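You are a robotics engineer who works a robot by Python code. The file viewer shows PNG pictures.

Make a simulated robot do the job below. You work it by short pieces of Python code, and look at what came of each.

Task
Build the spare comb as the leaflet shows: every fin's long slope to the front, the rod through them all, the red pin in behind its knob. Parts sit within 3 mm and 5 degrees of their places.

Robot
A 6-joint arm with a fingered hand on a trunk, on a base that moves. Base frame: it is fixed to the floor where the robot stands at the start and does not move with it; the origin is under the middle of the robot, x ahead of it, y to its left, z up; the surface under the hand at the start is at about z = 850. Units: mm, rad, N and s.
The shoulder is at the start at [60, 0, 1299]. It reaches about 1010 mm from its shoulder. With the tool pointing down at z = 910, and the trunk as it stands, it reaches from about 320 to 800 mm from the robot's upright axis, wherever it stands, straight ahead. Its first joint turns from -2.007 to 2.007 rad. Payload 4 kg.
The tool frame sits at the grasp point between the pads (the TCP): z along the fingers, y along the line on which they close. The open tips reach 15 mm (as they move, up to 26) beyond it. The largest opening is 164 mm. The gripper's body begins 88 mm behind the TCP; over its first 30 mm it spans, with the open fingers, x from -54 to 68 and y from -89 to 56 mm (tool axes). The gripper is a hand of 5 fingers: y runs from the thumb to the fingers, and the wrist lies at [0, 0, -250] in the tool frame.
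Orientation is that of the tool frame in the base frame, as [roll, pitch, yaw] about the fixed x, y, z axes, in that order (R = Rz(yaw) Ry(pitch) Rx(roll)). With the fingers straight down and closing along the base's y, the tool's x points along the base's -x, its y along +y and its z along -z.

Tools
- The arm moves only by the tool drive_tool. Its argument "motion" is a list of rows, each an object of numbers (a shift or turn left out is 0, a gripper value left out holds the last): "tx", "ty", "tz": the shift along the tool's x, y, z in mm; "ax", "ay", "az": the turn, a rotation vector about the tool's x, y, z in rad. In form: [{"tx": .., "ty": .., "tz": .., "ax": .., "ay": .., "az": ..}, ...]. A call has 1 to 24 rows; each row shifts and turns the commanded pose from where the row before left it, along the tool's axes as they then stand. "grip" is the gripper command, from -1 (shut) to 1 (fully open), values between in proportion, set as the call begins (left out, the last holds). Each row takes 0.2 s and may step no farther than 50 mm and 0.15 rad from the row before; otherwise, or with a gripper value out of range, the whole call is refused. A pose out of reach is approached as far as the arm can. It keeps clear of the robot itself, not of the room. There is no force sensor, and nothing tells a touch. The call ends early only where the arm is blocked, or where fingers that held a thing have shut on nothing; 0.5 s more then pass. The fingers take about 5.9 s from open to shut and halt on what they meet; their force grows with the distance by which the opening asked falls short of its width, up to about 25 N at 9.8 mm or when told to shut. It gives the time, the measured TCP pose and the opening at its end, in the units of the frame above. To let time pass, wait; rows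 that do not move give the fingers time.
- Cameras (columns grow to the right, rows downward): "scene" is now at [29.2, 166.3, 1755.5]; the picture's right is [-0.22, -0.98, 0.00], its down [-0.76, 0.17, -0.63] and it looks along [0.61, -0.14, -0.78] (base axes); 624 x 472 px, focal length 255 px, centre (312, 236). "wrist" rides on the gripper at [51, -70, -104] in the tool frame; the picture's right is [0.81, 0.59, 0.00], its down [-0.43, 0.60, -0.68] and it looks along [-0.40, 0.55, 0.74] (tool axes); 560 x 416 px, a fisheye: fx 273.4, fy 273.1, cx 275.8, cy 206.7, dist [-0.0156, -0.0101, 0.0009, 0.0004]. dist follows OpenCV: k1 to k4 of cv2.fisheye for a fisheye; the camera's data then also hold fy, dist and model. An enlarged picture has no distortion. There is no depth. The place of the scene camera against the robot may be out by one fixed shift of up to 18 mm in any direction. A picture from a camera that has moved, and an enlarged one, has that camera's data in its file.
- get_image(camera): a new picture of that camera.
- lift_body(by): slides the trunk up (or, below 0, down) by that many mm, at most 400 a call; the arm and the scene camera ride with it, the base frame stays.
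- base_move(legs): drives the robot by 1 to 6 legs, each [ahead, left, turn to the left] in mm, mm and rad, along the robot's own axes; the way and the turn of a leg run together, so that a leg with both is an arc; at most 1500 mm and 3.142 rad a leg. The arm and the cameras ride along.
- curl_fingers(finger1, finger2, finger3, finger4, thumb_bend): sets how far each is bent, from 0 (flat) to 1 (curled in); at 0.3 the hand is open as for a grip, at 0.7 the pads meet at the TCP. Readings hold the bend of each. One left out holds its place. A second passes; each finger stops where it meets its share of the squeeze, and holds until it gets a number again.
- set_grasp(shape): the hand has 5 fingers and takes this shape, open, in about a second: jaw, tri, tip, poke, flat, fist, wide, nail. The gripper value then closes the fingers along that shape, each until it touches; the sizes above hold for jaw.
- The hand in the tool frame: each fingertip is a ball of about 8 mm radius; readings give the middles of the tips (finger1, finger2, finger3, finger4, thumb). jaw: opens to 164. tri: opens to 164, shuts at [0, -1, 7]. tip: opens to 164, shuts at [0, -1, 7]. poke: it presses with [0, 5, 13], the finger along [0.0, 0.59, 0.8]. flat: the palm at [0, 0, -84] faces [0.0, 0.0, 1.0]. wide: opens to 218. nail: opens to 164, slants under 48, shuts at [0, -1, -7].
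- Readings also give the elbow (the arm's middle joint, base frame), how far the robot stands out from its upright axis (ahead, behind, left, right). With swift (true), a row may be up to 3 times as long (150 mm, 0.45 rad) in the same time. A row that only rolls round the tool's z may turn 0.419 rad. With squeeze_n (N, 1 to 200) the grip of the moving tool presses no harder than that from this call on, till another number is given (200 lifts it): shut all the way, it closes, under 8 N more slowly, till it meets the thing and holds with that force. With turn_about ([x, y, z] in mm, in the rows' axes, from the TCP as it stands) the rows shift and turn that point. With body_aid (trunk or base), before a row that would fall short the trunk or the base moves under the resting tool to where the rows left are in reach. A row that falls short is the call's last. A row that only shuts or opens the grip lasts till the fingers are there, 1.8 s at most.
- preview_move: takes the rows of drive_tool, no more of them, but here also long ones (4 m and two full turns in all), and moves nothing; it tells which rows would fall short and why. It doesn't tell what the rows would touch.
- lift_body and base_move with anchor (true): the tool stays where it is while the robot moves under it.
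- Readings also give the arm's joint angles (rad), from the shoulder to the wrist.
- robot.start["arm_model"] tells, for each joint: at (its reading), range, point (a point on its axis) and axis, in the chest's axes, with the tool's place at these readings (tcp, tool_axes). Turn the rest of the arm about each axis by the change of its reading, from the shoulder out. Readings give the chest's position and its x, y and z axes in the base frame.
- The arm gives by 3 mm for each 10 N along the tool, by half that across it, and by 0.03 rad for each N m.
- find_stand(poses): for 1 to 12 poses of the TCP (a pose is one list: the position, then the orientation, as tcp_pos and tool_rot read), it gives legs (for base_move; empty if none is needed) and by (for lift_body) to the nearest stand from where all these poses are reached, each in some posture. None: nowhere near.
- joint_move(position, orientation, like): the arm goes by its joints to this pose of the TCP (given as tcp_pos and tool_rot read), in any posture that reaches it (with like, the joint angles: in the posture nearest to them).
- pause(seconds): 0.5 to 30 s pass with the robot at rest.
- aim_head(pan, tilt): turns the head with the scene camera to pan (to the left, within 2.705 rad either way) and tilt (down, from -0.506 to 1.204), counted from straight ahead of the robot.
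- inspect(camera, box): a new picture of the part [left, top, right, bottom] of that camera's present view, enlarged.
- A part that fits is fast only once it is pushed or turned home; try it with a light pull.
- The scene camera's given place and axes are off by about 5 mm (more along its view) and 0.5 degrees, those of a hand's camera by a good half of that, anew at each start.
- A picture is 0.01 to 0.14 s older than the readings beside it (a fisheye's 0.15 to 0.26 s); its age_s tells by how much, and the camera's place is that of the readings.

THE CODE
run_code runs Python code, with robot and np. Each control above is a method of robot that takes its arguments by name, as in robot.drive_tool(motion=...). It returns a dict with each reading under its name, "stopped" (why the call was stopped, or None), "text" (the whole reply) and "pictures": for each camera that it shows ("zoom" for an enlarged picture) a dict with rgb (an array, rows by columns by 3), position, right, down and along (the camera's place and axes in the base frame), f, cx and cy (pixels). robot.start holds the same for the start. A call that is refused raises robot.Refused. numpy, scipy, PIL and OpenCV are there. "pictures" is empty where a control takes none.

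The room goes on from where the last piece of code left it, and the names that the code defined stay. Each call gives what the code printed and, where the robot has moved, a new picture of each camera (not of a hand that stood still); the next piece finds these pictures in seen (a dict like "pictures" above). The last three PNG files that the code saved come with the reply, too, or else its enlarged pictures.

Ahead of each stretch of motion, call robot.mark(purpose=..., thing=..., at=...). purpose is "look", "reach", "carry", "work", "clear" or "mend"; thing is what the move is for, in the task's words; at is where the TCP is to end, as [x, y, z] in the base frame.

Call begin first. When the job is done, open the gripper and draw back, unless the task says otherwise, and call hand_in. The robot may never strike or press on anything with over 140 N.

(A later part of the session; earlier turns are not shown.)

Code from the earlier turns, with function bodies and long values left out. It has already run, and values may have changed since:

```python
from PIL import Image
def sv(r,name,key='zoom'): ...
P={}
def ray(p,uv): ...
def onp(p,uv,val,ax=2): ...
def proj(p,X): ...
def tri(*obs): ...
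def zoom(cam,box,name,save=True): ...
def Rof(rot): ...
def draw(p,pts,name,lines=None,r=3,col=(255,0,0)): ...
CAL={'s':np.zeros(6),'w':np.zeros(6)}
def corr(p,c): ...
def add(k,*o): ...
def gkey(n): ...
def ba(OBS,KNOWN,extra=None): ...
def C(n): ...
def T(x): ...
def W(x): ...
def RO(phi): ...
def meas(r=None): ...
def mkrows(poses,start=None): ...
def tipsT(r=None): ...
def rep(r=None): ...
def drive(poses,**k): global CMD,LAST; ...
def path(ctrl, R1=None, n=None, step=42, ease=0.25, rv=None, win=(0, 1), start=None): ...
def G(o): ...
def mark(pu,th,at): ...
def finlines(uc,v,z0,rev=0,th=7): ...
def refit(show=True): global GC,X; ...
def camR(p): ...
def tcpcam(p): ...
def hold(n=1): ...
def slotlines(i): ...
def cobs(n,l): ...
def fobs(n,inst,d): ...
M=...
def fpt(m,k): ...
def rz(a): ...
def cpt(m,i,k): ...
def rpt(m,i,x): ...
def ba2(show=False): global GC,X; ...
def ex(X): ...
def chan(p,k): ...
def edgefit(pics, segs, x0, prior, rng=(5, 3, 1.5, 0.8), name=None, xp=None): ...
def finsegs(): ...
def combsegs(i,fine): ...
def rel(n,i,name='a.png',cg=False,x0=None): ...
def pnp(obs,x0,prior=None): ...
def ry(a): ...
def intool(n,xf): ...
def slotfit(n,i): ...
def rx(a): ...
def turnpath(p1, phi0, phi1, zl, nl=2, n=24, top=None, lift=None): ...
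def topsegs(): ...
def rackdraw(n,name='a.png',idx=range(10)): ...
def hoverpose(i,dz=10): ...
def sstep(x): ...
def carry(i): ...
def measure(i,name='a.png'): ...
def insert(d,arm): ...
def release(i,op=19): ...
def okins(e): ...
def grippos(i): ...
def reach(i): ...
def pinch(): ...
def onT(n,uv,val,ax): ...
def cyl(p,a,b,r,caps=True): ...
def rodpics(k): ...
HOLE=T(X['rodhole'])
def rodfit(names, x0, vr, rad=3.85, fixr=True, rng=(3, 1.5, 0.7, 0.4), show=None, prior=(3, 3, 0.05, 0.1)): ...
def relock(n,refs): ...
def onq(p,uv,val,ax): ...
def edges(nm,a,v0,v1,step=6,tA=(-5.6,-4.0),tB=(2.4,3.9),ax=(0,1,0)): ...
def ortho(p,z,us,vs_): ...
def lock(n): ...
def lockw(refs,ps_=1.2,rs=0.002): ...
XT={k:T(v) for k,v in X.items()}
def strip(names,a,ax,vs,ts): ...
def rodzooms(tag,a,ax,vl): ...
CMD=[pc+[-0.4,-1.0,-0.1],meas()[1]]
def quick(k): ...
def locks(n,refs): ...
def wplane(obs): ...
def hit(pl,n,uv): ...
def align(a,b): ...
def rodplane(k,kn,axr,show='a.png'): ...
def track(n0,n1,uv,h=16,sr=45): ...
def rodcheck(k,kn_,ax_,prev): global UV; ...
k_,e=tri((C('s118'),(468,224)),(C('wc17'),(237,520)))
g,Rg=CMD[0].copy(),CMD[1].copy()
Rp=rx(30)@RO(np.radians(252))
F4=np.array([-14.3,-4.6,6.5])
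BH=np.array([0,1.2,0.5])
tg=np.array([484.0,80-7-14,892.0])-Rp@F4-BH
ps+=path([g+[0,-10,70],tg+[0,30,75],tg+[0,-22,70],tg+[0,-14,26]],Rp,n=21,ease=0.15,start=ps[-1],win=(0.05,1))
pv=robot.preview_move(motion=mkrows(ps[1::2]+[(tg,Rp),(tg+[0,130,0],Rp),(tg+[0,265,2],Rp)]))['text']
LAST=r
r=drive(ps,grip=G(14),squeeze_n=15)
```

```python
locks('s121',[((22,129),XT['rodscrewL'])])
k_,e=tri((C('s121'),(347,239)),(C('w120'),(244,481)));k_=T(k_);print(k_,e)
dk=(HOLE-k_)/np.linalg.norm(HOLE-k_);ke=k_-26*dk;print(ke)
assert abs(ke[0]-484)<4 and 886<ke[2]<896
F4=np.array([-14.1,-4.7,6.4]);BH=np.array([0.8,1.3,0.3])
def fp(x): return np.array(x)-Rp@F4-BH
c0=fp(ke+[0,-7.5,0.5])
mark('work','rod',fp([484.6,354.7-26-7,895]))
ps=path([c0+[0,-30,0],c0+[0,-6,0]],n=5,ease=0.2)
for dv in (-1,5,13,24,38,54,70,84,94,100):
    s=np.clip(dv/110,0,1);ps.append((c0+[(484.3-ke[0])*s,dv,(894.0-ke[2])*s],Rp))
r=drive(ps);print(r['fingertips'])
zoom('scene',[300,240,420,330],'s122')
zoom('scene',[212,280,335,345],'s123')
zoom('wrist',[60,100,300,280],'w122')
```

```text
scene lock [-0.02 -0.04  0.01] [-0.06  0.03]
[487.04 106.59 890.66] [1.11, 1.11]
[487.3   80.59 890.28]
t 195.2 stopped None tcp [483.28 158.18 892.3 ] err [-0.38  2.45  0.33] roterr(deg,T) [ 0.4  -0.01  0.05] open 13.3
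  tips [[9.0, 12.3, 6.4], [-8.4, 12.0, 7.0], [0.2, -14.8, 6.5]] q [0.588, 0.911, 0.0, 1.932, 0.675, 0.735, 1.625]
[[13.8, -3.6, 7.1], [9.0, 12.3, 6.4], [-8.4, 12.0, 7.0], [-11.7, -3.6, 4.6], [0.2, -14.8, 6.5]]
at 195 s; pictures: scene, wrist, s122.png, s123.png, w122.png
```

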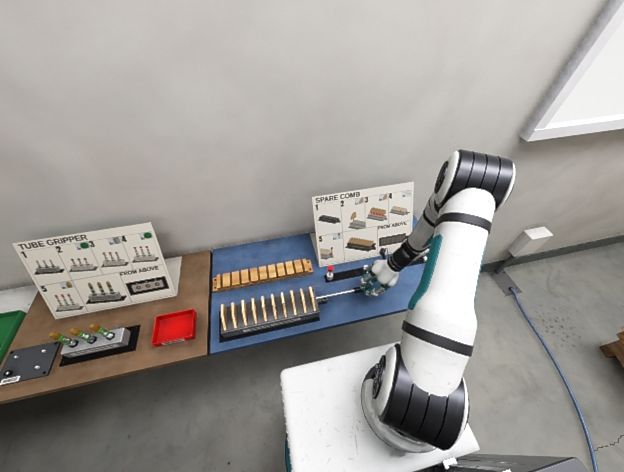

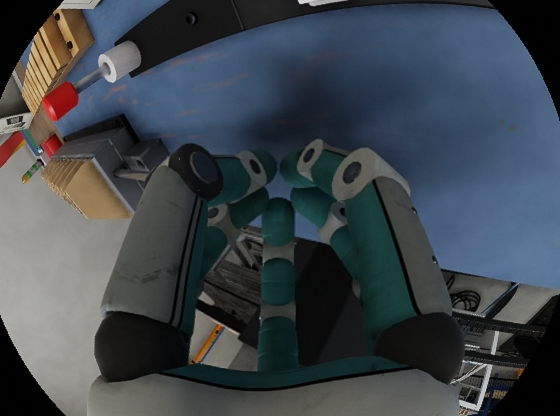

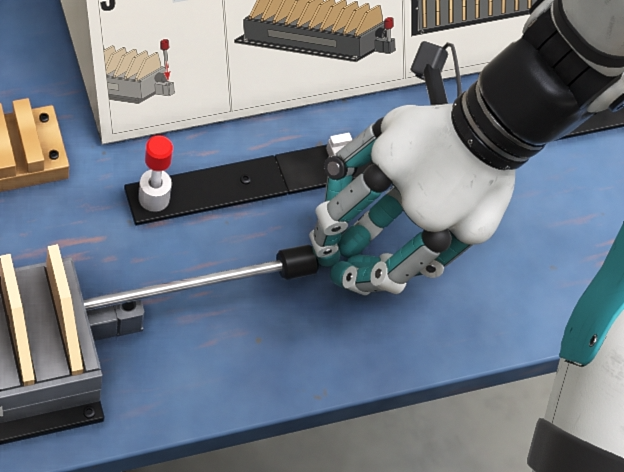

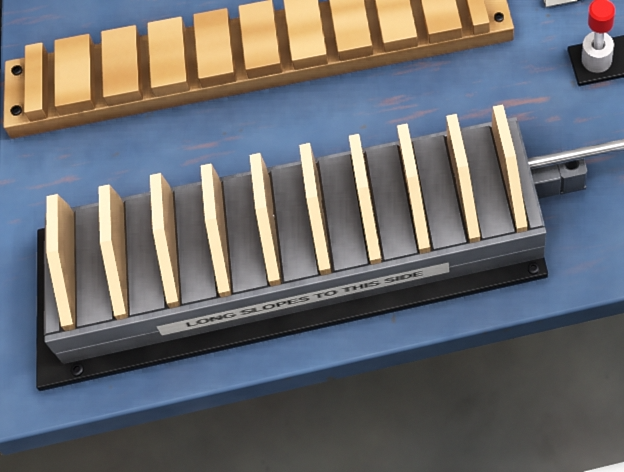

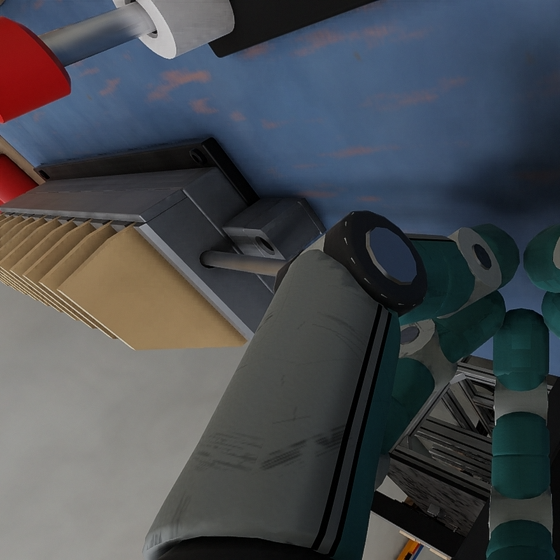

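```python
g=CMD[0].copy()
def f4give(): return np.linalg.norm(np.array(LAST['fingertips'][3])-F4)
locks('s122',[((245,179),XT['rodscrewL'])]);print(onT('s122',(282,264),894,2))
r=drive(path([g+[0.2,132,0.4]],n=13,ease=0.2));print(r['fingertips'][3],f4give())
zoom('scene',[295,275,347,315],'s124')
zoom('scene',[212,280,335,345],'s125')
```

```text
scene lock [-0.04 -0.02  0.01] [-0.07  0.14]
[483.64 204.97 894.  ]
t 198.1 stopped None tcp [483.92 289.08 894.7 ] err [0.06 1.36 2.33] roterr(deg,T) [ 0.29 -0.05  0.05] open 13.3
  tips [[9.0, 12.3, 6.4], [-8.4, 12.0, 7.0], [0.2, -14.8, 6.5]] q [0.311, 0.85, 0.0, 2.112, 1.002, 0.604, 1.553]
[-13.9, -5.3, 6.5] 0.6403124237432842
at 198 s; pictures: scene, wrist, s124.png, s125.png
```

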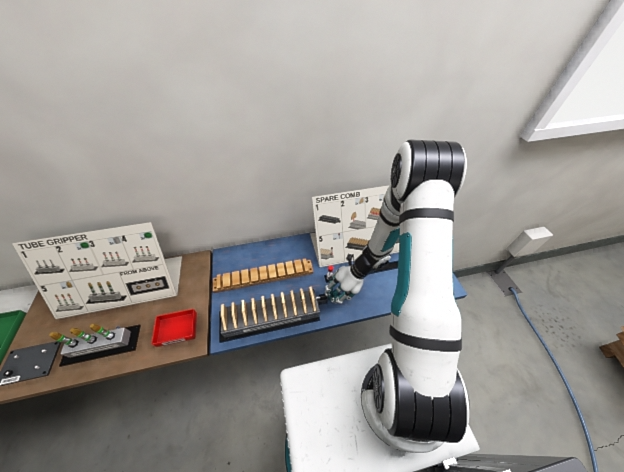

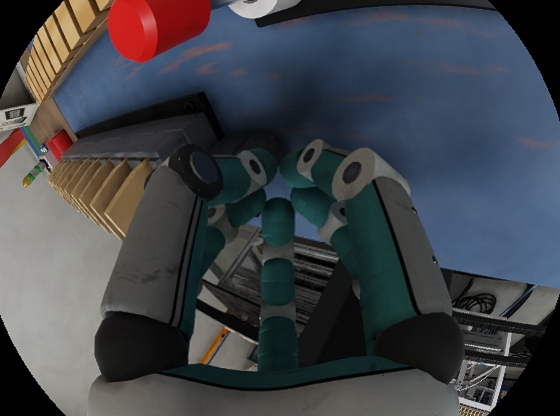

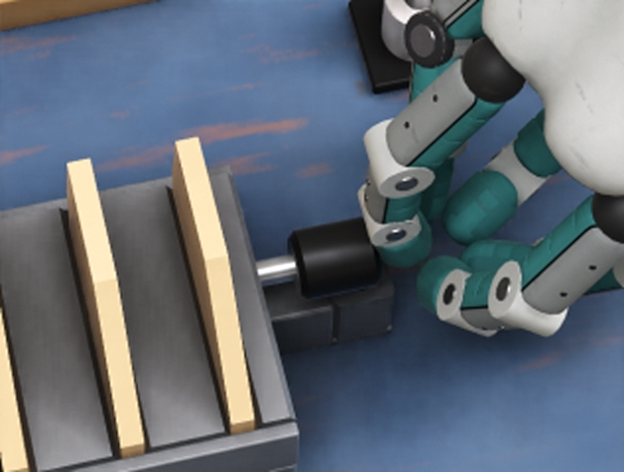

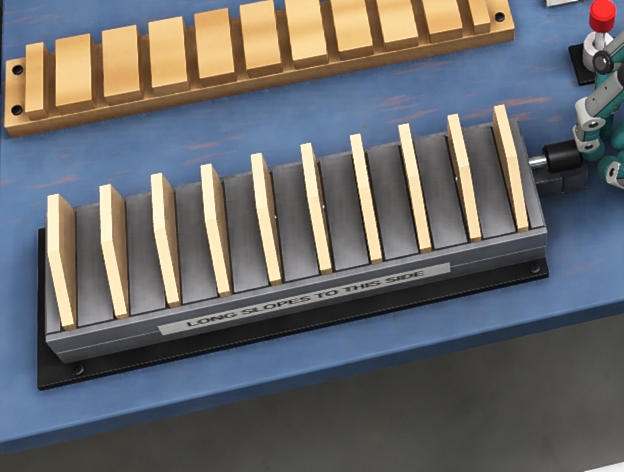

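```python
g=CMD[0].copy()
r=drive(path([g+[0,17.5,-0.5]],n=4));print(r['fingertips'][3],f4give())
zoom('scene',[295,275,347,315],'s126')
zoom('scene',[208,295,260,335],'s127')
```

```text
t 199.4 stopped None tcp [483.   305.94 894.3 ] err [-0.86  0.71  2.43] roterr(deg,T) [ 0.33 -0.15 -0.01] open 13.2
  tips [[9.0, 12.3, 6.4], [-8.4, 12.0, 7.0], [0.2, -14.8, 6.5]] q [0.272, 0.848, 0.0, 2.126, 1.052, 0.593, 1.539]
[-11.1, -3.2, 4.8] 3.7161808352124095
at 199 s; pictures: scene, wrist, s126.png, s127.png
```

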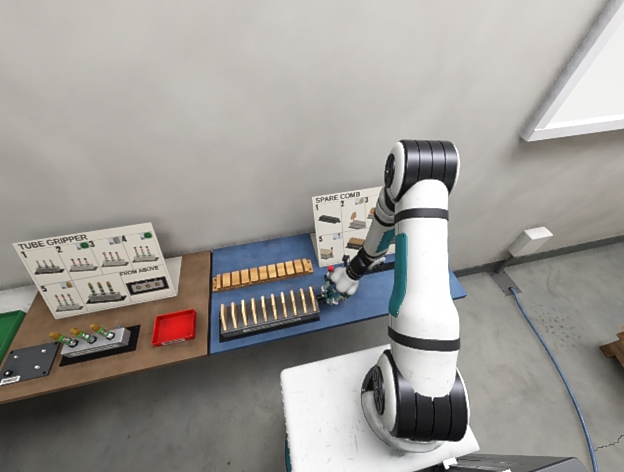

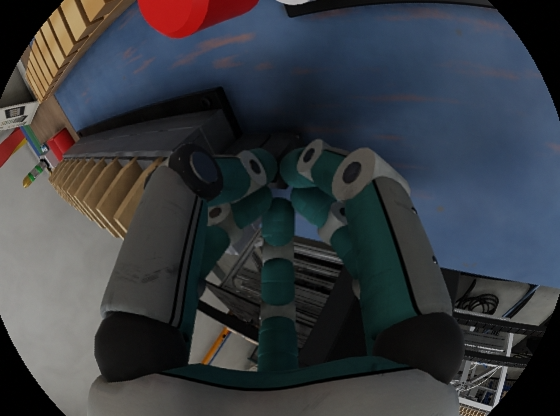

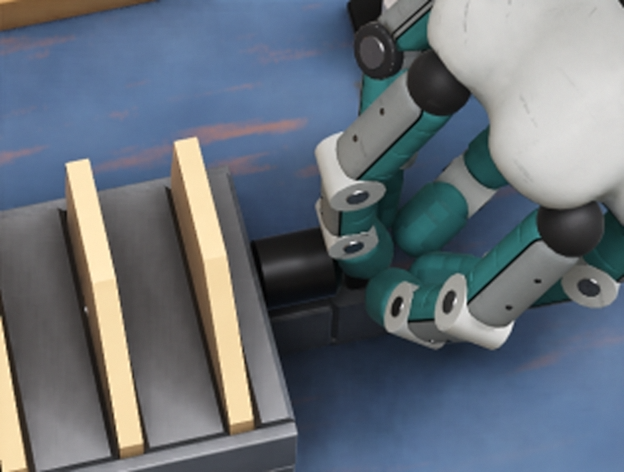

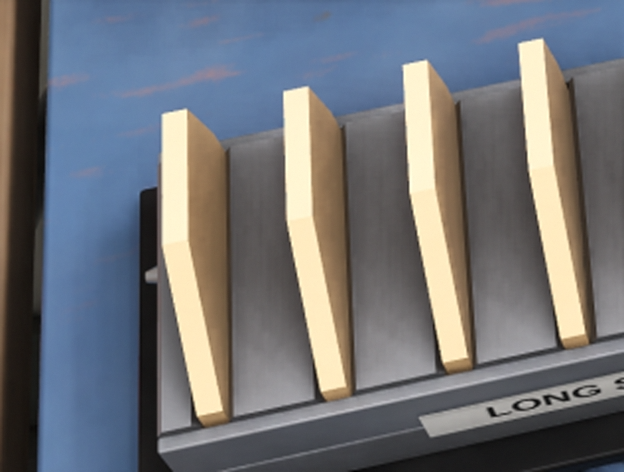

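```python
g=CMD[0].copy();Rq=RO(np.radians(250));BH=np.array([0,1.2,0.8])
PT=XT['pintop'];tg=PT+[0,0,-11.5+6.5]-BH
mark('reach','red pin',tg)
ps=path([g+[0,-22,6],g+[0,-25,85],tg+[-10,0,75],tg+[0,0,30]],Rq,n=11,ease=0.2,win=(0.1,0.85))
print(np.array([q for q,_ in ps]))
pv=robot.preview_move(motion=mkrows(ps))['text'];assert 'every row' in pv
r=drive(ps,grip=G(36))
r=robot.pause(seconds=0.5);LAST=r;rep()
p=zoom('wrist',[200,80,360,230],'w130',False);print(tcpcam(p)[0]-CMD[0])
p=C('w130');draw(p,None,'a.png',cyl(p,PT-[0,0,1.5],PT-[0,0,22],9.5)+cyl(p,PT-[0,0,22],PT-[0,0,52],3.9))
zoom('scene',[295,255,355,315],'s130')
```

```text
[[483.89 301.54 893.76]
 [484.87 294.26 903.73]
 [488.97 288.27 920.34]
 [496.08 284.25 936.72]
 [506.1  281.19 951.74]
 [518.99 278.67 964.47]
 [534.64 276.49 973.65]
 [552.42 274.6  977.06]
 [569.12 273.21 970.98]
 [576.1  272.8  960.79]
 [577.27 272.78 956.79]]
t 201.9 stopped None tcp [577.58 274.65 960.  ] err [0.31 1.87 3.21] roterr(deg,T) [ 0.14 -0.05  0.24] open 35.9
  tips [[14.9, 20.7, 6.7], [-14.5, 20.5, 6.9], [0.2, -25.7, 7.4]] q [0.026, 0.675, 0.0, 1.981, 0.007, 0.483, 2.751]
t 202.4 stopped None tcp [577.36 274.66 960.  ] err [0.09 1.88 3.21] roterr(deg,T) [ 0.14 -0.05  0.24] open 35.9
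  tips [[14.9, 20.7, 6.7], [-14.5, 20.5, 6.9], [0.2, -25.7, 7.4]] q [0.026, 0.674, 0.0, 1.983, 0.007, 0.482, 2.751]
[-0.79  3.02  2.03]
at 202 s; pictures: scene, wrist, a.png, s130.png
```

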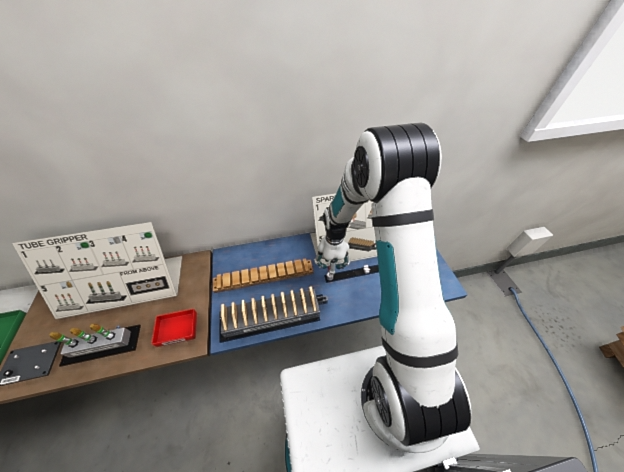

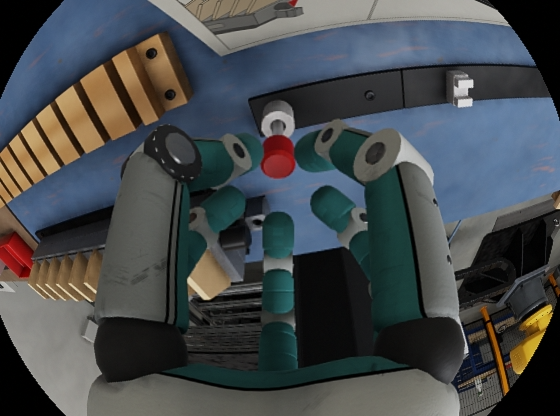

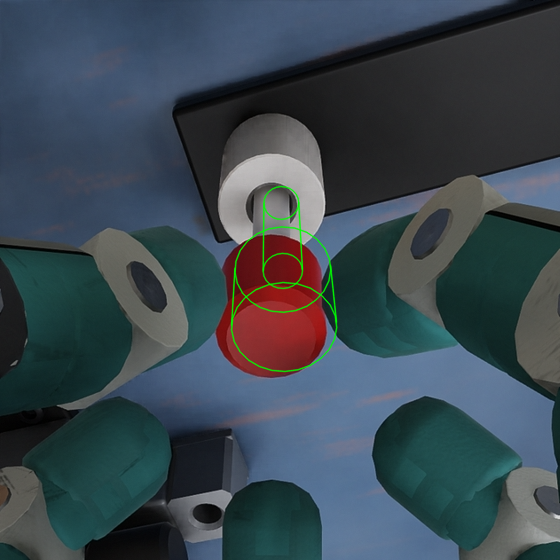

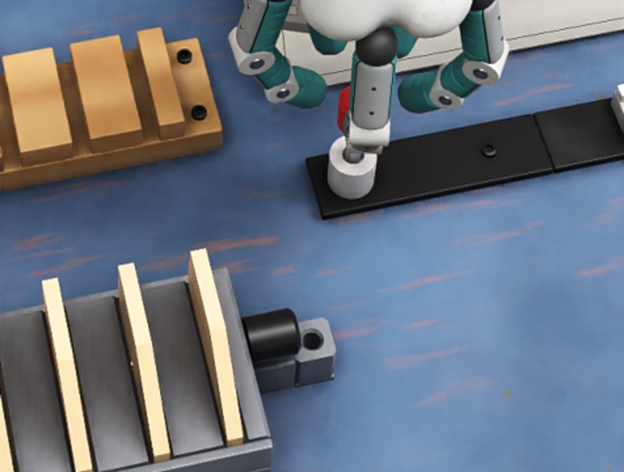

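```python
r=drive(path([CMD[0]+[-0.3,0,-31.5]],n=4))
r=drive(hold(1),grip=-1,squeeze_n=15);print(r['fingertips'])
p=zoom('wrist',[200,80,360,230],'w131');print(tcpcam(p)[0]-CMD[0])
```

```text
t 203.6 stopped None tcp [575.55 274.05 926.4 ] err [-1.42  1.27  1.11] roterr(deg,T) [ 0.14 -0.05  0.24] open 35.9
  tips [[14.9, 20.7, 6.7], [-14.5, 20.5, 6.9], [0.2, -25.7, 7.4]] q [0.028, 0.754, 0.0, 1.958, 0.009, 0.426, 2.749]
t 205.3 stopped None tcp [575.6  274.18 926.5 ] err [-1.37  1.4   1.21] roterr(deg,T) [ 0.14 -0.05  0.24] open 15.0
  tips [[9.4, 12.2, 5.6], [-8.5, 12.7, 5.7], [-0.3, -14.2, 6.7]] q [0.028, 0.754, 0.0, 1.958, 0.009, 0.426, 2.749]
[[13.8, -3.6, 5.5], [9.4, 12.2, 5.6], [-8.5, 12.7, 5.7], [-15.2, -5.1, 6.0], [-0.3, -14.2, 6.7]]
[-0.75  2.03  0.68]
at 205 s; pictures: scene, wrist, w131.png
```

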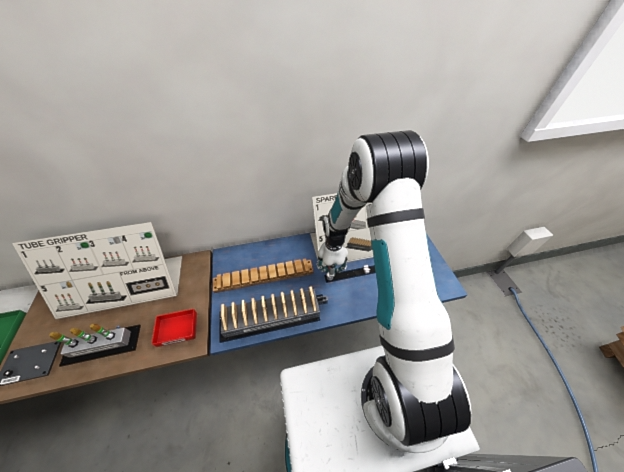

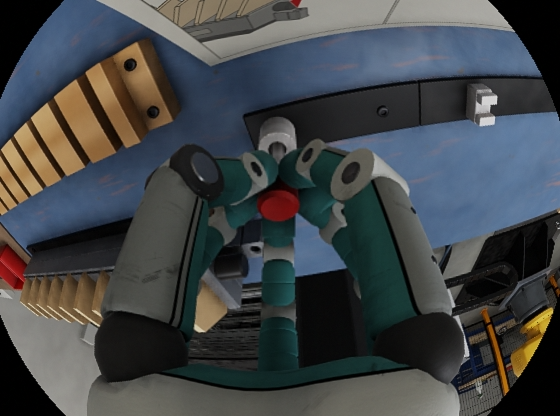

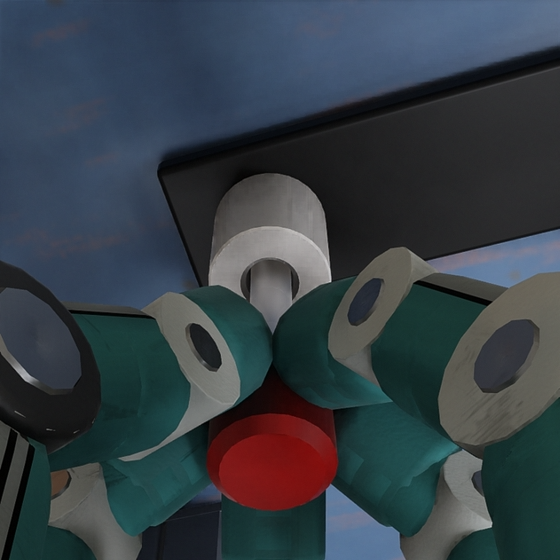

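```python
g=CMD[0].copy();PH=XT['pinhole']
tg=g+np.r_[(PH-XT['holder'])[:2],30]+[0,-0.8,0]
mark('carry','red pin',tg-[0,0,32])
ps=[(g+[0,0,z],CMD[1]) for z in (3,11,21,30)]
ps+=path([g+[0,0,48],tg+[15,-14,16],tg],n=7,ease=0.2,start=ps[-1])
r=drive(ps)
r=robot.pause(seconds=0.5);LAST=r;rep()
p=zoom('wrist',[240,100,320,180],'w132');print(tcpcam(p)[0]-CMD[0])
p=zoom('wrist',[240,160,320,240],'w133')
zoom('scene',[300,275,352,315],'s132')
```

```text
t 207.9 stopped None tcp [484.43 320.79 958.2 ] err [0.37 2.12 2.91] roterr(deg,T) [ 0.03 -0.09  0.12] open 14.2
  tips [[9.4, 12.2, 5.6], [-8.5, 12.7, 5.7], [-0.3, -14.2, 6.7]] q [-0.087, 0.548, 0.0, 2.271, 0.007, 0.319, 2.864]
t 208.4 stopped None tcp [484.13 320.98 958.3 ] err [0.06 2.31 3.01] roterr(deg,T) [ 0.14 -0.05  0.24] open 14.2
  tips [[9.4, 12.2, 5.6], [-8.5, 12.7, 5.7], [-0.3, -14.2, 6.7]] q [-0.087, 0.548, 0.0, 2.271, 0.01, 0.319, 2.862]
[-0.31  2.82  0.56]
at 208 s; pictures: scene, wrist, w132.png, w133.png, s132.png
```

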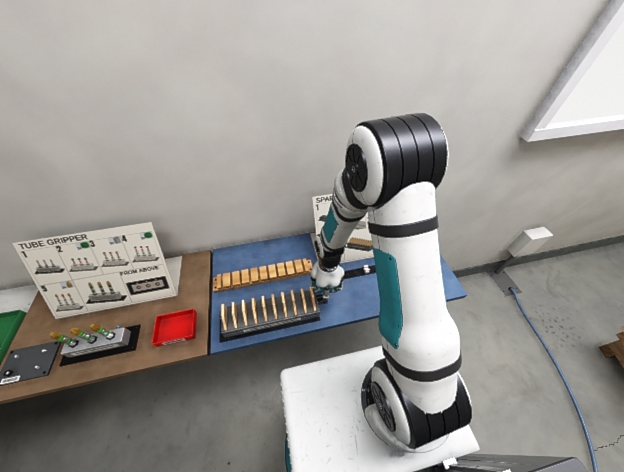

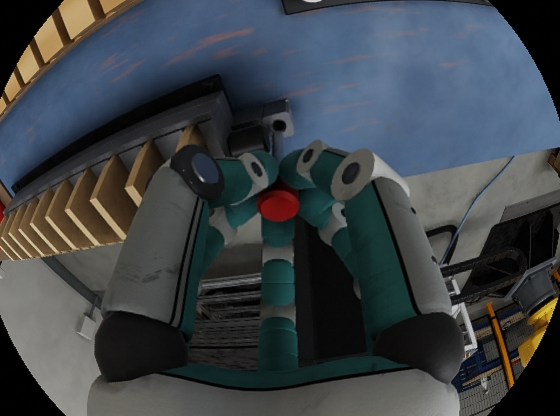

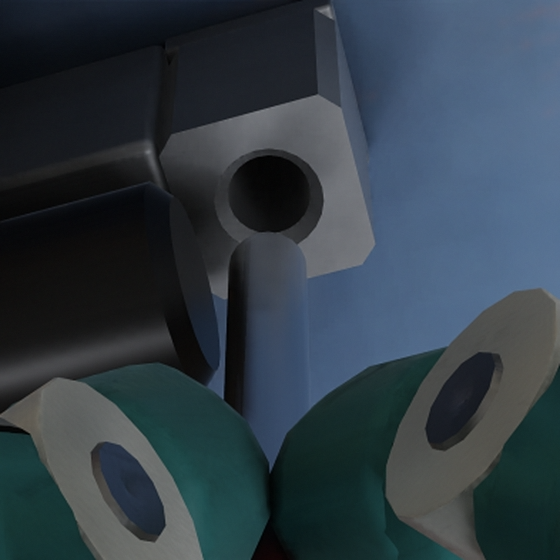

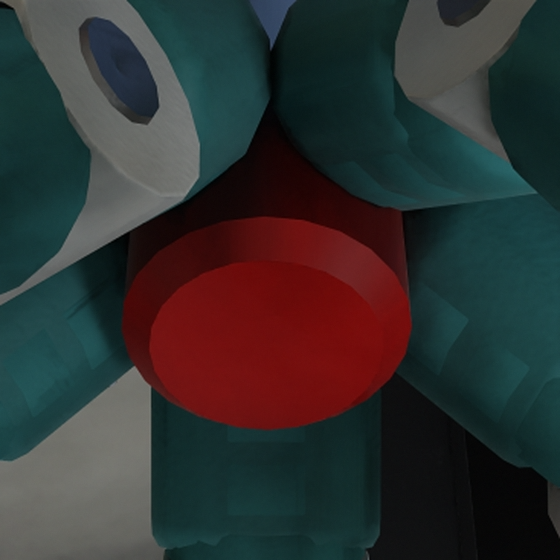

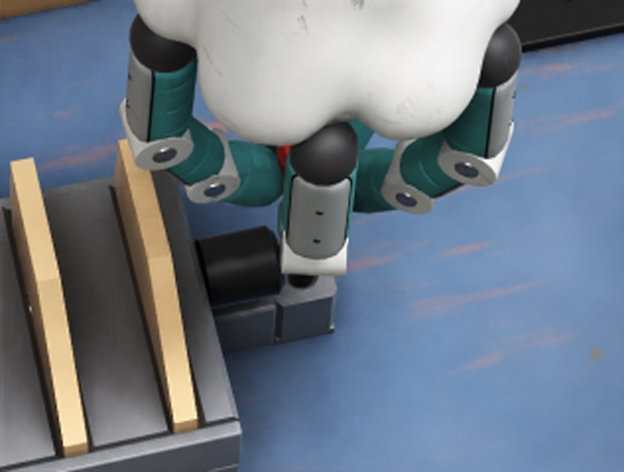

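```python
def radial(n,uv,z):
    pc,Rc=tcpcam(P[n]);return Rc.T@(onT(n,uv,z,2)-pc)
print('holder in tool',radial('w131',(270,281),880.3),'hole in tool',radial('w132',(269.5,200),878.1))
print('top',radial('w131',(272,468),932.6),radial('w133',(267,345),962.6))
for z in (886,888,890,892): print('tip',radial('w132',(268,264),z))
g=CMD[0].copy()
r=drive(path([g+[0,0,-6]],RO(np.radians(216)),n=6,ease=0.2))
r=robot.pause(seconds=0.5);LAST=r;rep()
p=zoom('wrist',[240,100,320,180],'w134');print(tcpcam(p)[0]-CMD[0])
zoom('scene',[300,275,352,315],'s134')
```

```text
holder in tool [-0.42 -0.81 45.67] hole in tool [ 0.29 -0.47 77.75]
top [-1.28  0.71 -6.63] [-1.83  1.4  -6.74]
tip [-1.9   2.24 69.86]
tip [-1.29  1.38 67.85]
tip [-0.69  0.52 65.85]
tip [-0.08 -0.33 63.85]
t 209.9 stopped None tcp [485.55 320.75 950.4 ] err [1.49 2.08 1.11] roterr(deg,T) [-0.34 -0.11 -0.24] open 14.2
  tips [[9.4, 12.2, 5.6], [-8.5, 12.7, 5.7], [-0.3, -14.2, 6.7]] q [-0.089, 0.567, 0.0, 2.265, -0.01, 0.304, 2.295]
t 210.4 stopped None tcp [485.29 320.85 950.5 ] err [1.22 2.18 1.21] roterr(deg,T) [-0.25 -0.1   0.33] open 14.2
  tips [[9.4, 12.2, 5.6], [-8.5, 12.7, 5.7], [-0.3, -14.2, 6.7]] q [-0.091, 0.567, 0.0, 2.265, -0.014, 0.305, 2.29]
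[-0.44  1.    1.68]
at 210 s; pictures: scene, wrist, w134.png, s134.png
```

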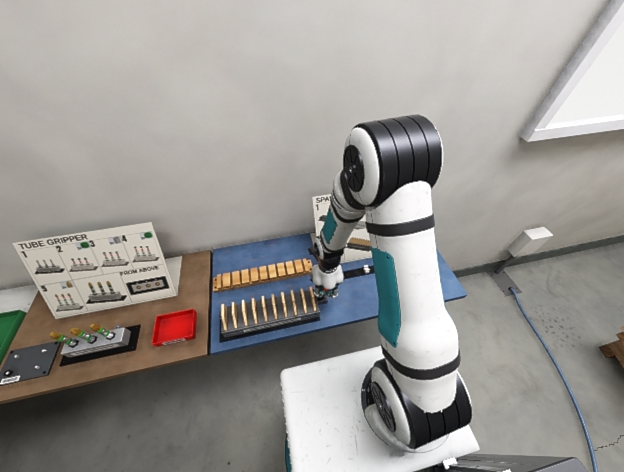

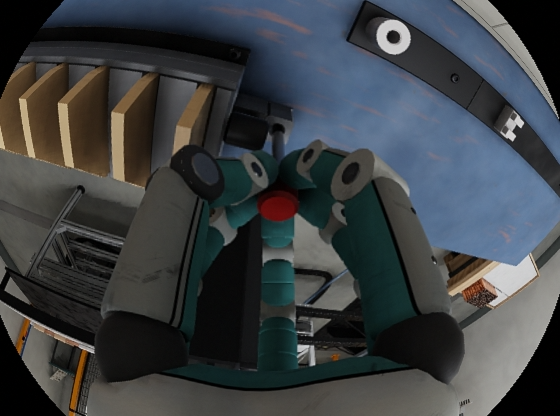

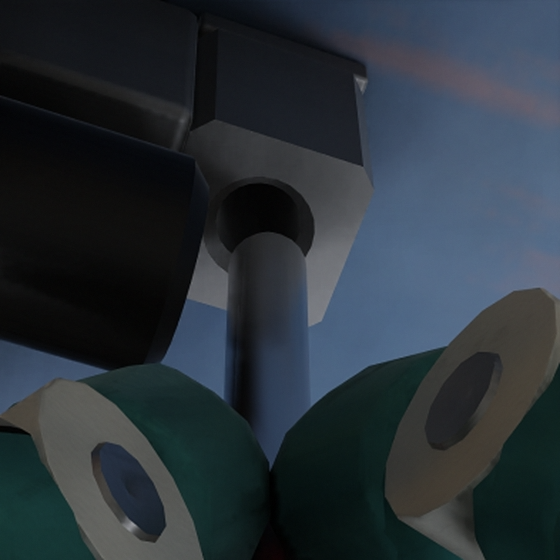

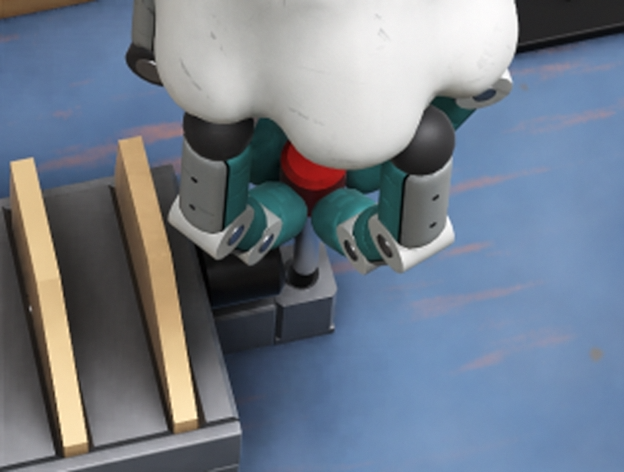

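```python
p=zoom('scene',[318,290,334,304],'s135')
lockw([('w134',(259,228),PH)]);locks('s134',[((301,274.5),PH)])
t_,e=tri((C('w134'),(267,264)),(C('s134'),(305.5,263.5)));print(T(t_)-PH,e)
```

```text
lock: shift(T) [ 0.98  0.17 -0.49] rot [ 0.01 -0.03  0.  ] res [0.12]
scene lock [-0.06 -0.09  0.03] [-0.14  0.08]
[-0.13 -0.98  7.57] [0.12, 0.12]
at 210 s; pictures: s135.png
```

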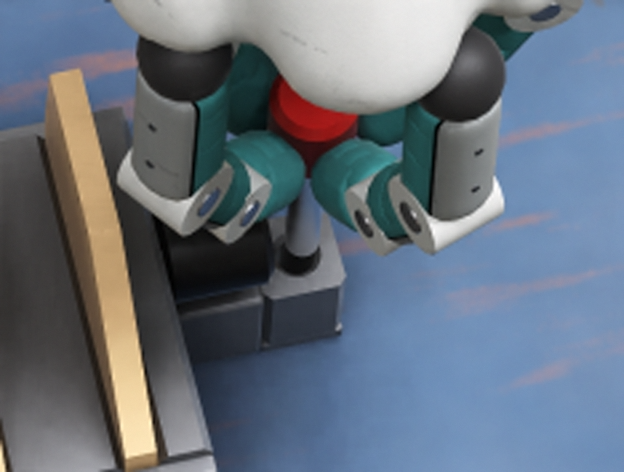

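```python
g=CMD[0].copy()
mark('work','red pin',g+[0,1,-28])
r=drive([(g+[0.1,0.9,-z],CMD[1]) for z in (1.5,5,9,14,20,25,27)])
r=robot.pause(seconds=0.5);LAST=r;rep();print(r['fingertips'])
p=zoom('wrist',[200,80,360,230],'w136');print(tcpcam(p)[0]-CMD[0])
zoom('scene',[300,275,352,315],'s136')
```

```text
t 212.1 stopped None tcp [485.57 321.42 924.8 ] err [1.41 1.85 2.51] roterr(deg,T) [-0.2  -0.21  0.33] open 14.2
  tips [[9.4, 12.2, 5.6], [-8.5, 12.7, 5.7], [-0.3, -14.2, 6.7]] q [-0.093, 0.648, 0.0, 2.241, -0.016, 0.25, 2.295]
t 212.6 stopped None tcp [485.3 321.3 925. ] err [1.14 1.72 2.71] roterr(deg,T) [-0.29 -0.15  0.33] open 14.5
  tips [[8.1, 13.2, 7.3], [-8.5, 12.7, 5.7], [-0.3, -14.2, 6.7]] q [-0.091, 0.648, 0.0, 2.243, -0.016, 0.25, 2.295]
[[12.7, -3.8, 5.7], [8.1, 13.2, 7.3], [-8.5, 12.7, 5.7], [-15.2, -5.1, 6.0], [-0.3, -14.2, 6.7]]
[0.68 1.62 0.92]
at 213 s; pictures: scene, wrist, w136.png, s136.png
```

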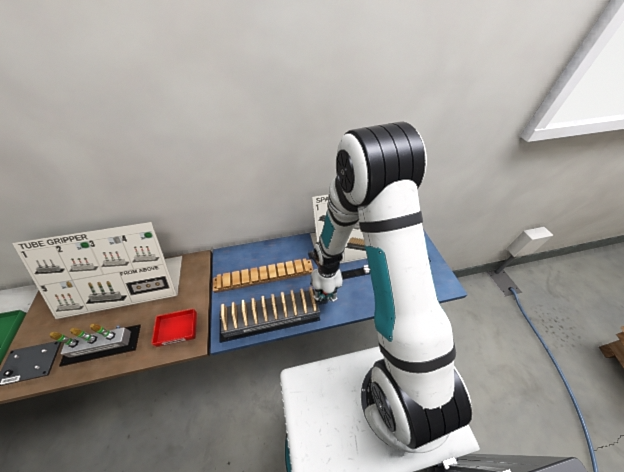

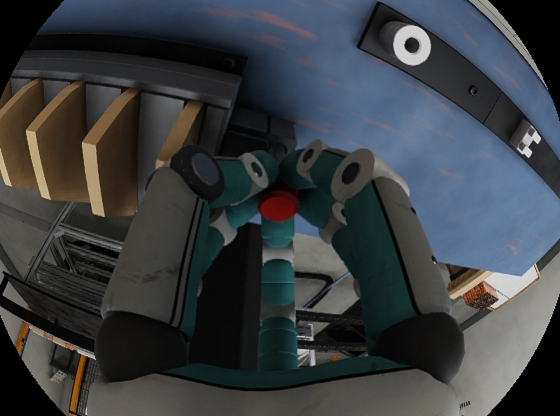

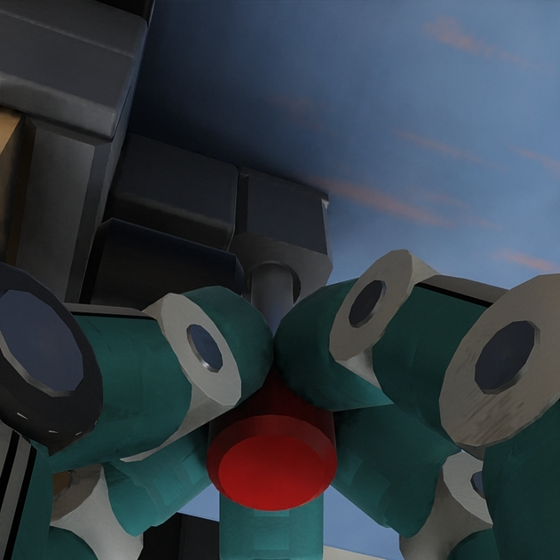

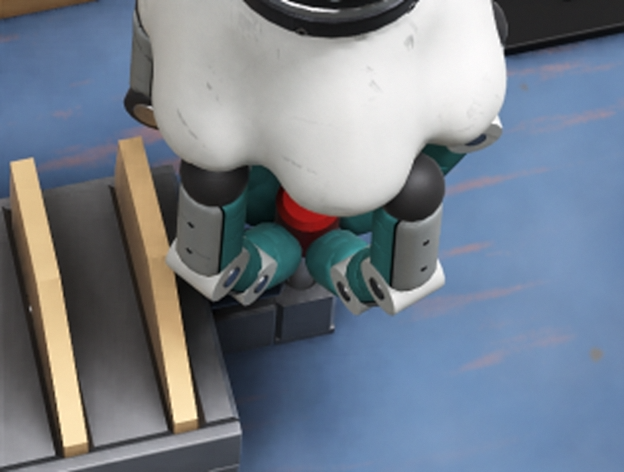

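```python
r=drive(path([CMD[0]+[0,0,-4]],n=2))
r=robot.pause(seconds=0.5);LAST=r;rep();print(r['fingertips'])
p=zoom('wrist',[200,80,360,230],'w137');print(tcpcam(p)[0]-CMD[0])
zoom('scene',[300,275,352,315],'s137')
track('s136','s137',(305,222),h=10,sr=10);track('s136','s137',(215,180),h=20,sr=10)
```

```text
t 213.5 stopped None tcp [485.67 322.9  923.5 ] err [1.5  3.32 5.21] roterr(deg,T) [-0.2  -0.21  0.33] open 14.7
  tips [[8.5, 11.7, 5.8], [-8.5, 12.7, 5.7], [-0.3, -14.2, 6.7]] q [-0.093, 0.651, 0.0, 2.239, -0.017, 0.248, 2.297]
t 214.0 stopped None tcp [485.8  322.85 923.5 ] err [1.64 3.27 5.21] roterr(deg,T) [-0.2  -0.21  0.33] open 14.7
  tips [[8.8, 11.6, 6.0], [-8.5, 12.7, 5.7], [-0.3, -14.2, 6.7]] q [-0.093, 0.651, 0.0, 2.239, -0.017, 0.248, 2.297]
[[12.7, -3.8, 5.7], [8.8, 11.6, 6.0], [-8.5, 12.7, 5.7], [-15.2, -5.1, 6.0], [-0.3, -14.2, 6.7]]
[0.17 1.98 4.07]
  track (305, 222) (np.int64(-3), np.int64(-1)) 0.97
  track (215, 180) (np.int64(-2), np.int64(0)) 1.0
at 214 s; pictures: scene, wrist, w137.png, s137.png
```

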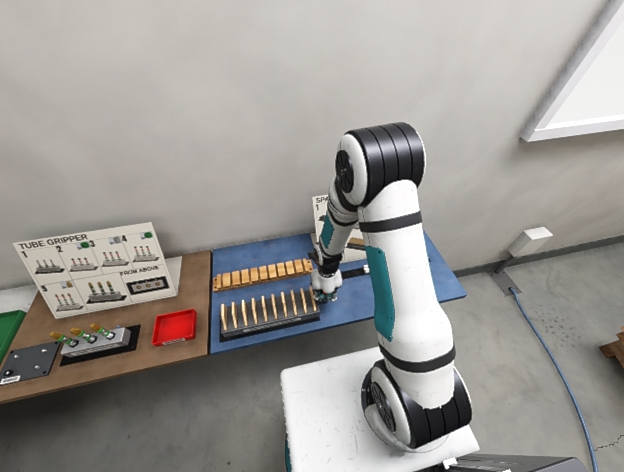

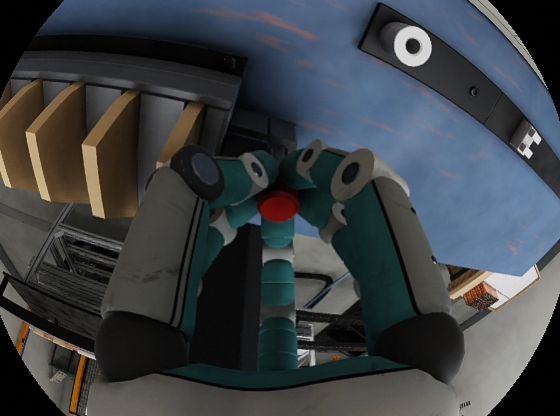

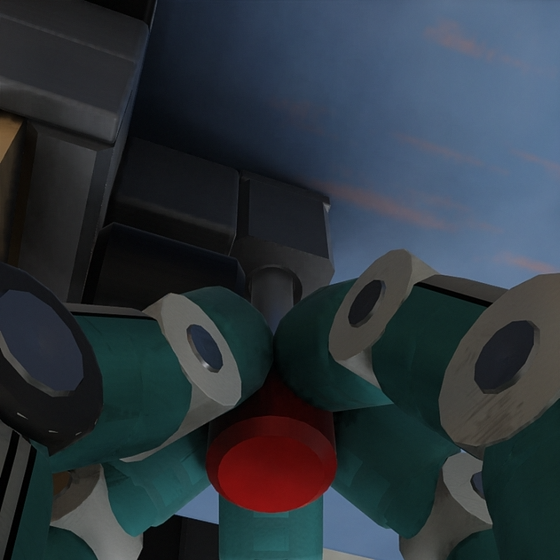

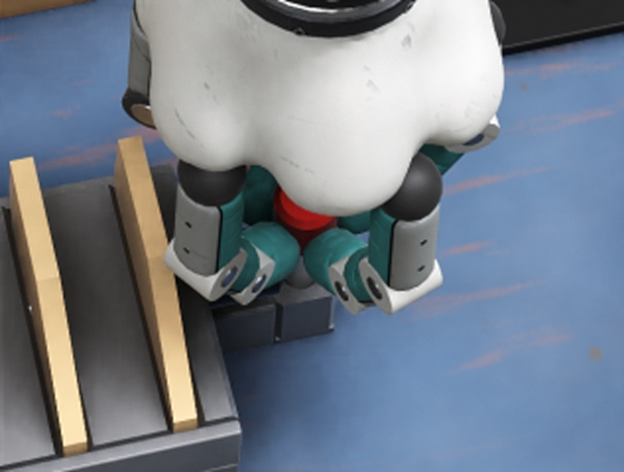

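```python
g=CMD[0].copy();tg=np.array([470,150,1080.])
mark('clear','red pin',tg)
r=drive([(g+[0,-0.5,3],CMD[1])]*3,grip=G(27))
assert r['opening']>22
ps=[(g+[0,-0.5,z],CMD[1]) for z in (12,28,48)]
ps+=path([g+[0,0,130],tg],n=9,ease=0.2,start=ps[-1])
r=drive(ps,grip=G(100))
r=robot.pause(seconds=1.0);LAST=r;rep()
zoom('scene',[208,275,338,350],'s140')
zoom('scene',[295,275,347,315],'s141')
p=corr(robot.get_image(camera='wrist')['pictures']['wrist'],CAL['w']);print(proj(p,W(PH)))
```

```text
t 215.1 stopped None tcp [485.51 322.28 923.1 ] err [1.35 3.2  1.81] roterr(deg,T) [-0.25 -0.1   0.33] open 28.2
  tips [[11.7, 18.4, 6.9], [-13.1, 17.9, 6.9], [0.0, -20.5, 6.2]] q [-0.091, 0.651, 0.0, 2.241, -0.016, 0.248, 2.295]
t 218.1 stopped None tcp [ 469.84  152.45 1081.9 ] err [-0.16  2.45  1.9 ] roterr(deg,T) [-0.09 -0.29  0.27] open 99.5
  tips [[33.7, 46.7, 6.5], [-34.6, 47.1, 7.3], [0.0, -57.7, 7.5]] q [0.351, 0.23, 0.0, 2.271, 0.003, 0.637, 1.834]
t 219.1 stopped None tcp [ 469.81  152.76 1081.7 ] err [-0.19  2.76  1.7 ] roterr(deg,T) [-0.09 -0.29  0.27] open 99.5
  tips [[33.7, 46.7, 6.5], [-34.6, 47.1, 7.3], [0.0, -57.7, 7.5]] q [0.349, 0.23, 0.0, 2.272, 0.002, 0.635, 1.836]
[[141.34  39.4 ]]
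at 219 s; pictures: scene, wrist, s140.png, s141.png
```

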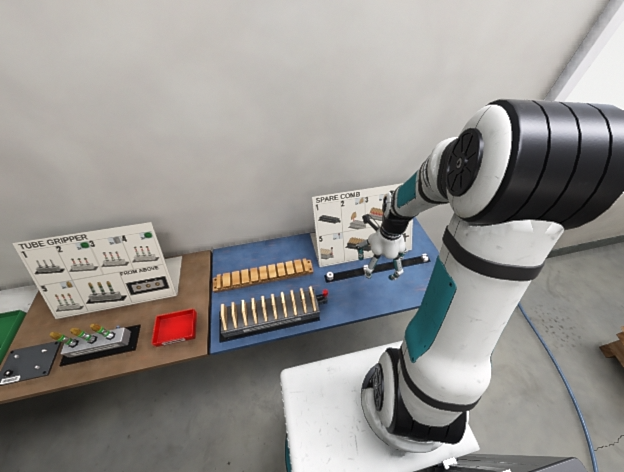

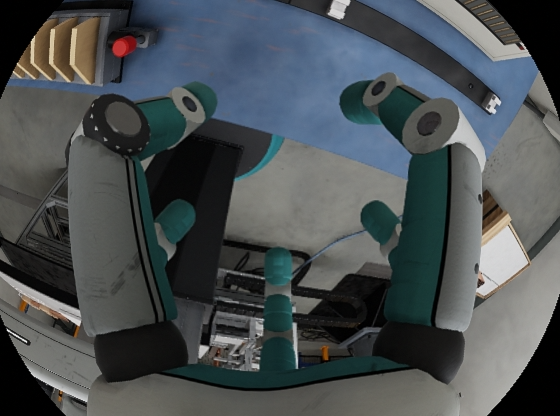

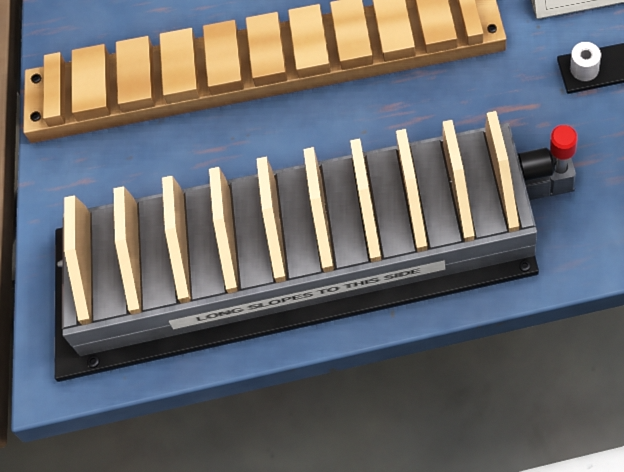

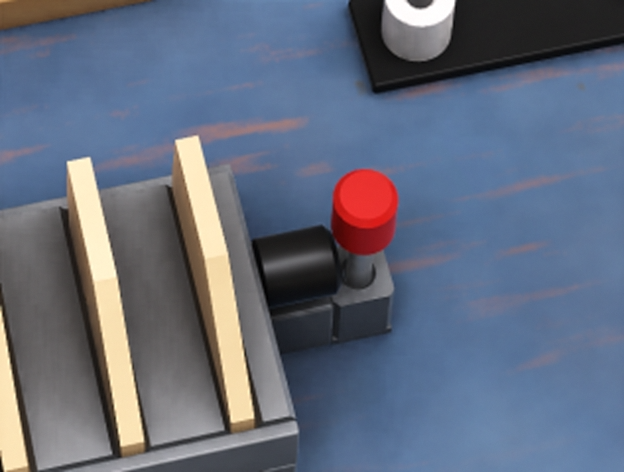

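```python
zoom('wrist',[95,10,170,75],'w142')
zoom('scene',[345,230,380,256],'s143')
locks('s141',[((373,88),XT['plateRodFL']),((358,273.5),PH)])
L=[]
for i in range(10):
    o=cpt(M,i,'MM')-[0,0,27];L+=[(W(o+a),W(o+b)) for a,b,_,_ in topsegs()[1:]]+[(W(o+fpt(M,'BR')),W(o+fpt(M,'BL')))]
draw(C('s140'),None,'a.png',L)
```

```text
scene lock [-0.05 -0.06  0.07] [ 1.33 -0.91 -1.42  0.97]
at 219 s; pictures: w142.png, s143.png, a.png
```

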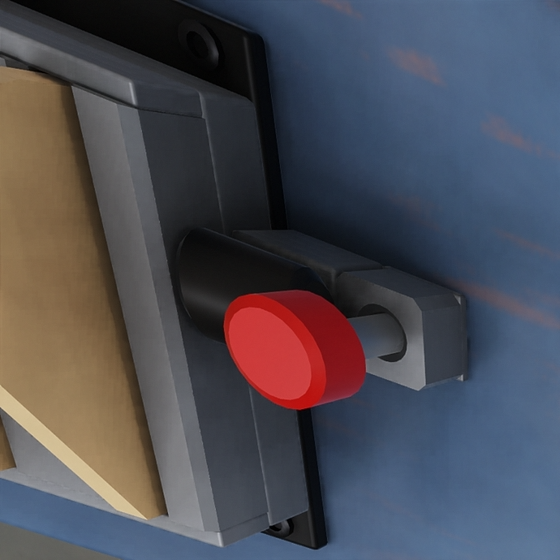

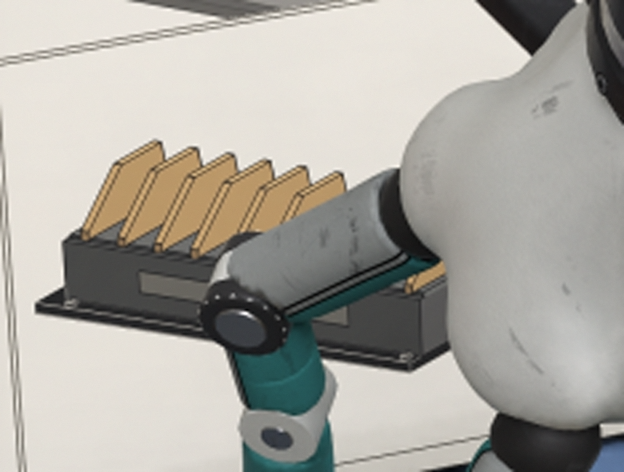

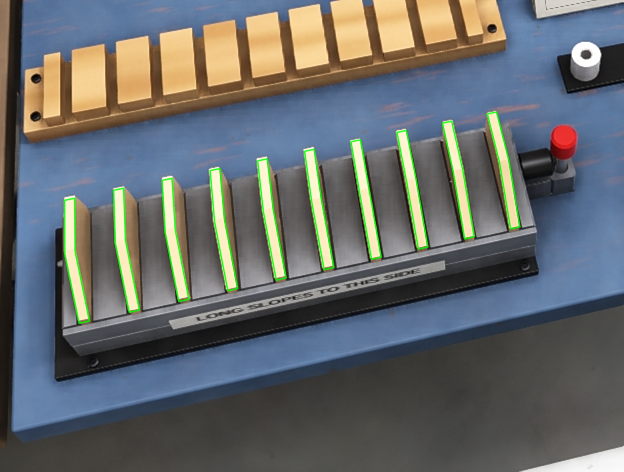

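```python
lockw([('w142',(382,333),PH),('w142',(197,46),XT['screwBR'])])
t_,e=tri((C('w142'),(270,354)),(C('s141'),(365.5,195.5)));d_=T(t_)-PH;print(T(t_),d_,e,'tilt',np.degrees(np.hypot(*d_[:2])/d_[2]))
```

```text
lock: shift(T) [ 0.   -0.52 -0.1 ] rot [-0.04 -0.   -0.02] res [0.24 0.26]
[484.92 319.93 930.76] [ 0.33 -0.78 52.64] [0.02, 0.02] tilt 0.9181624045475596
at 219 s; pictures: none, as the robot has not moved
```

Request:
hand_in()

```text
Handed in.
```

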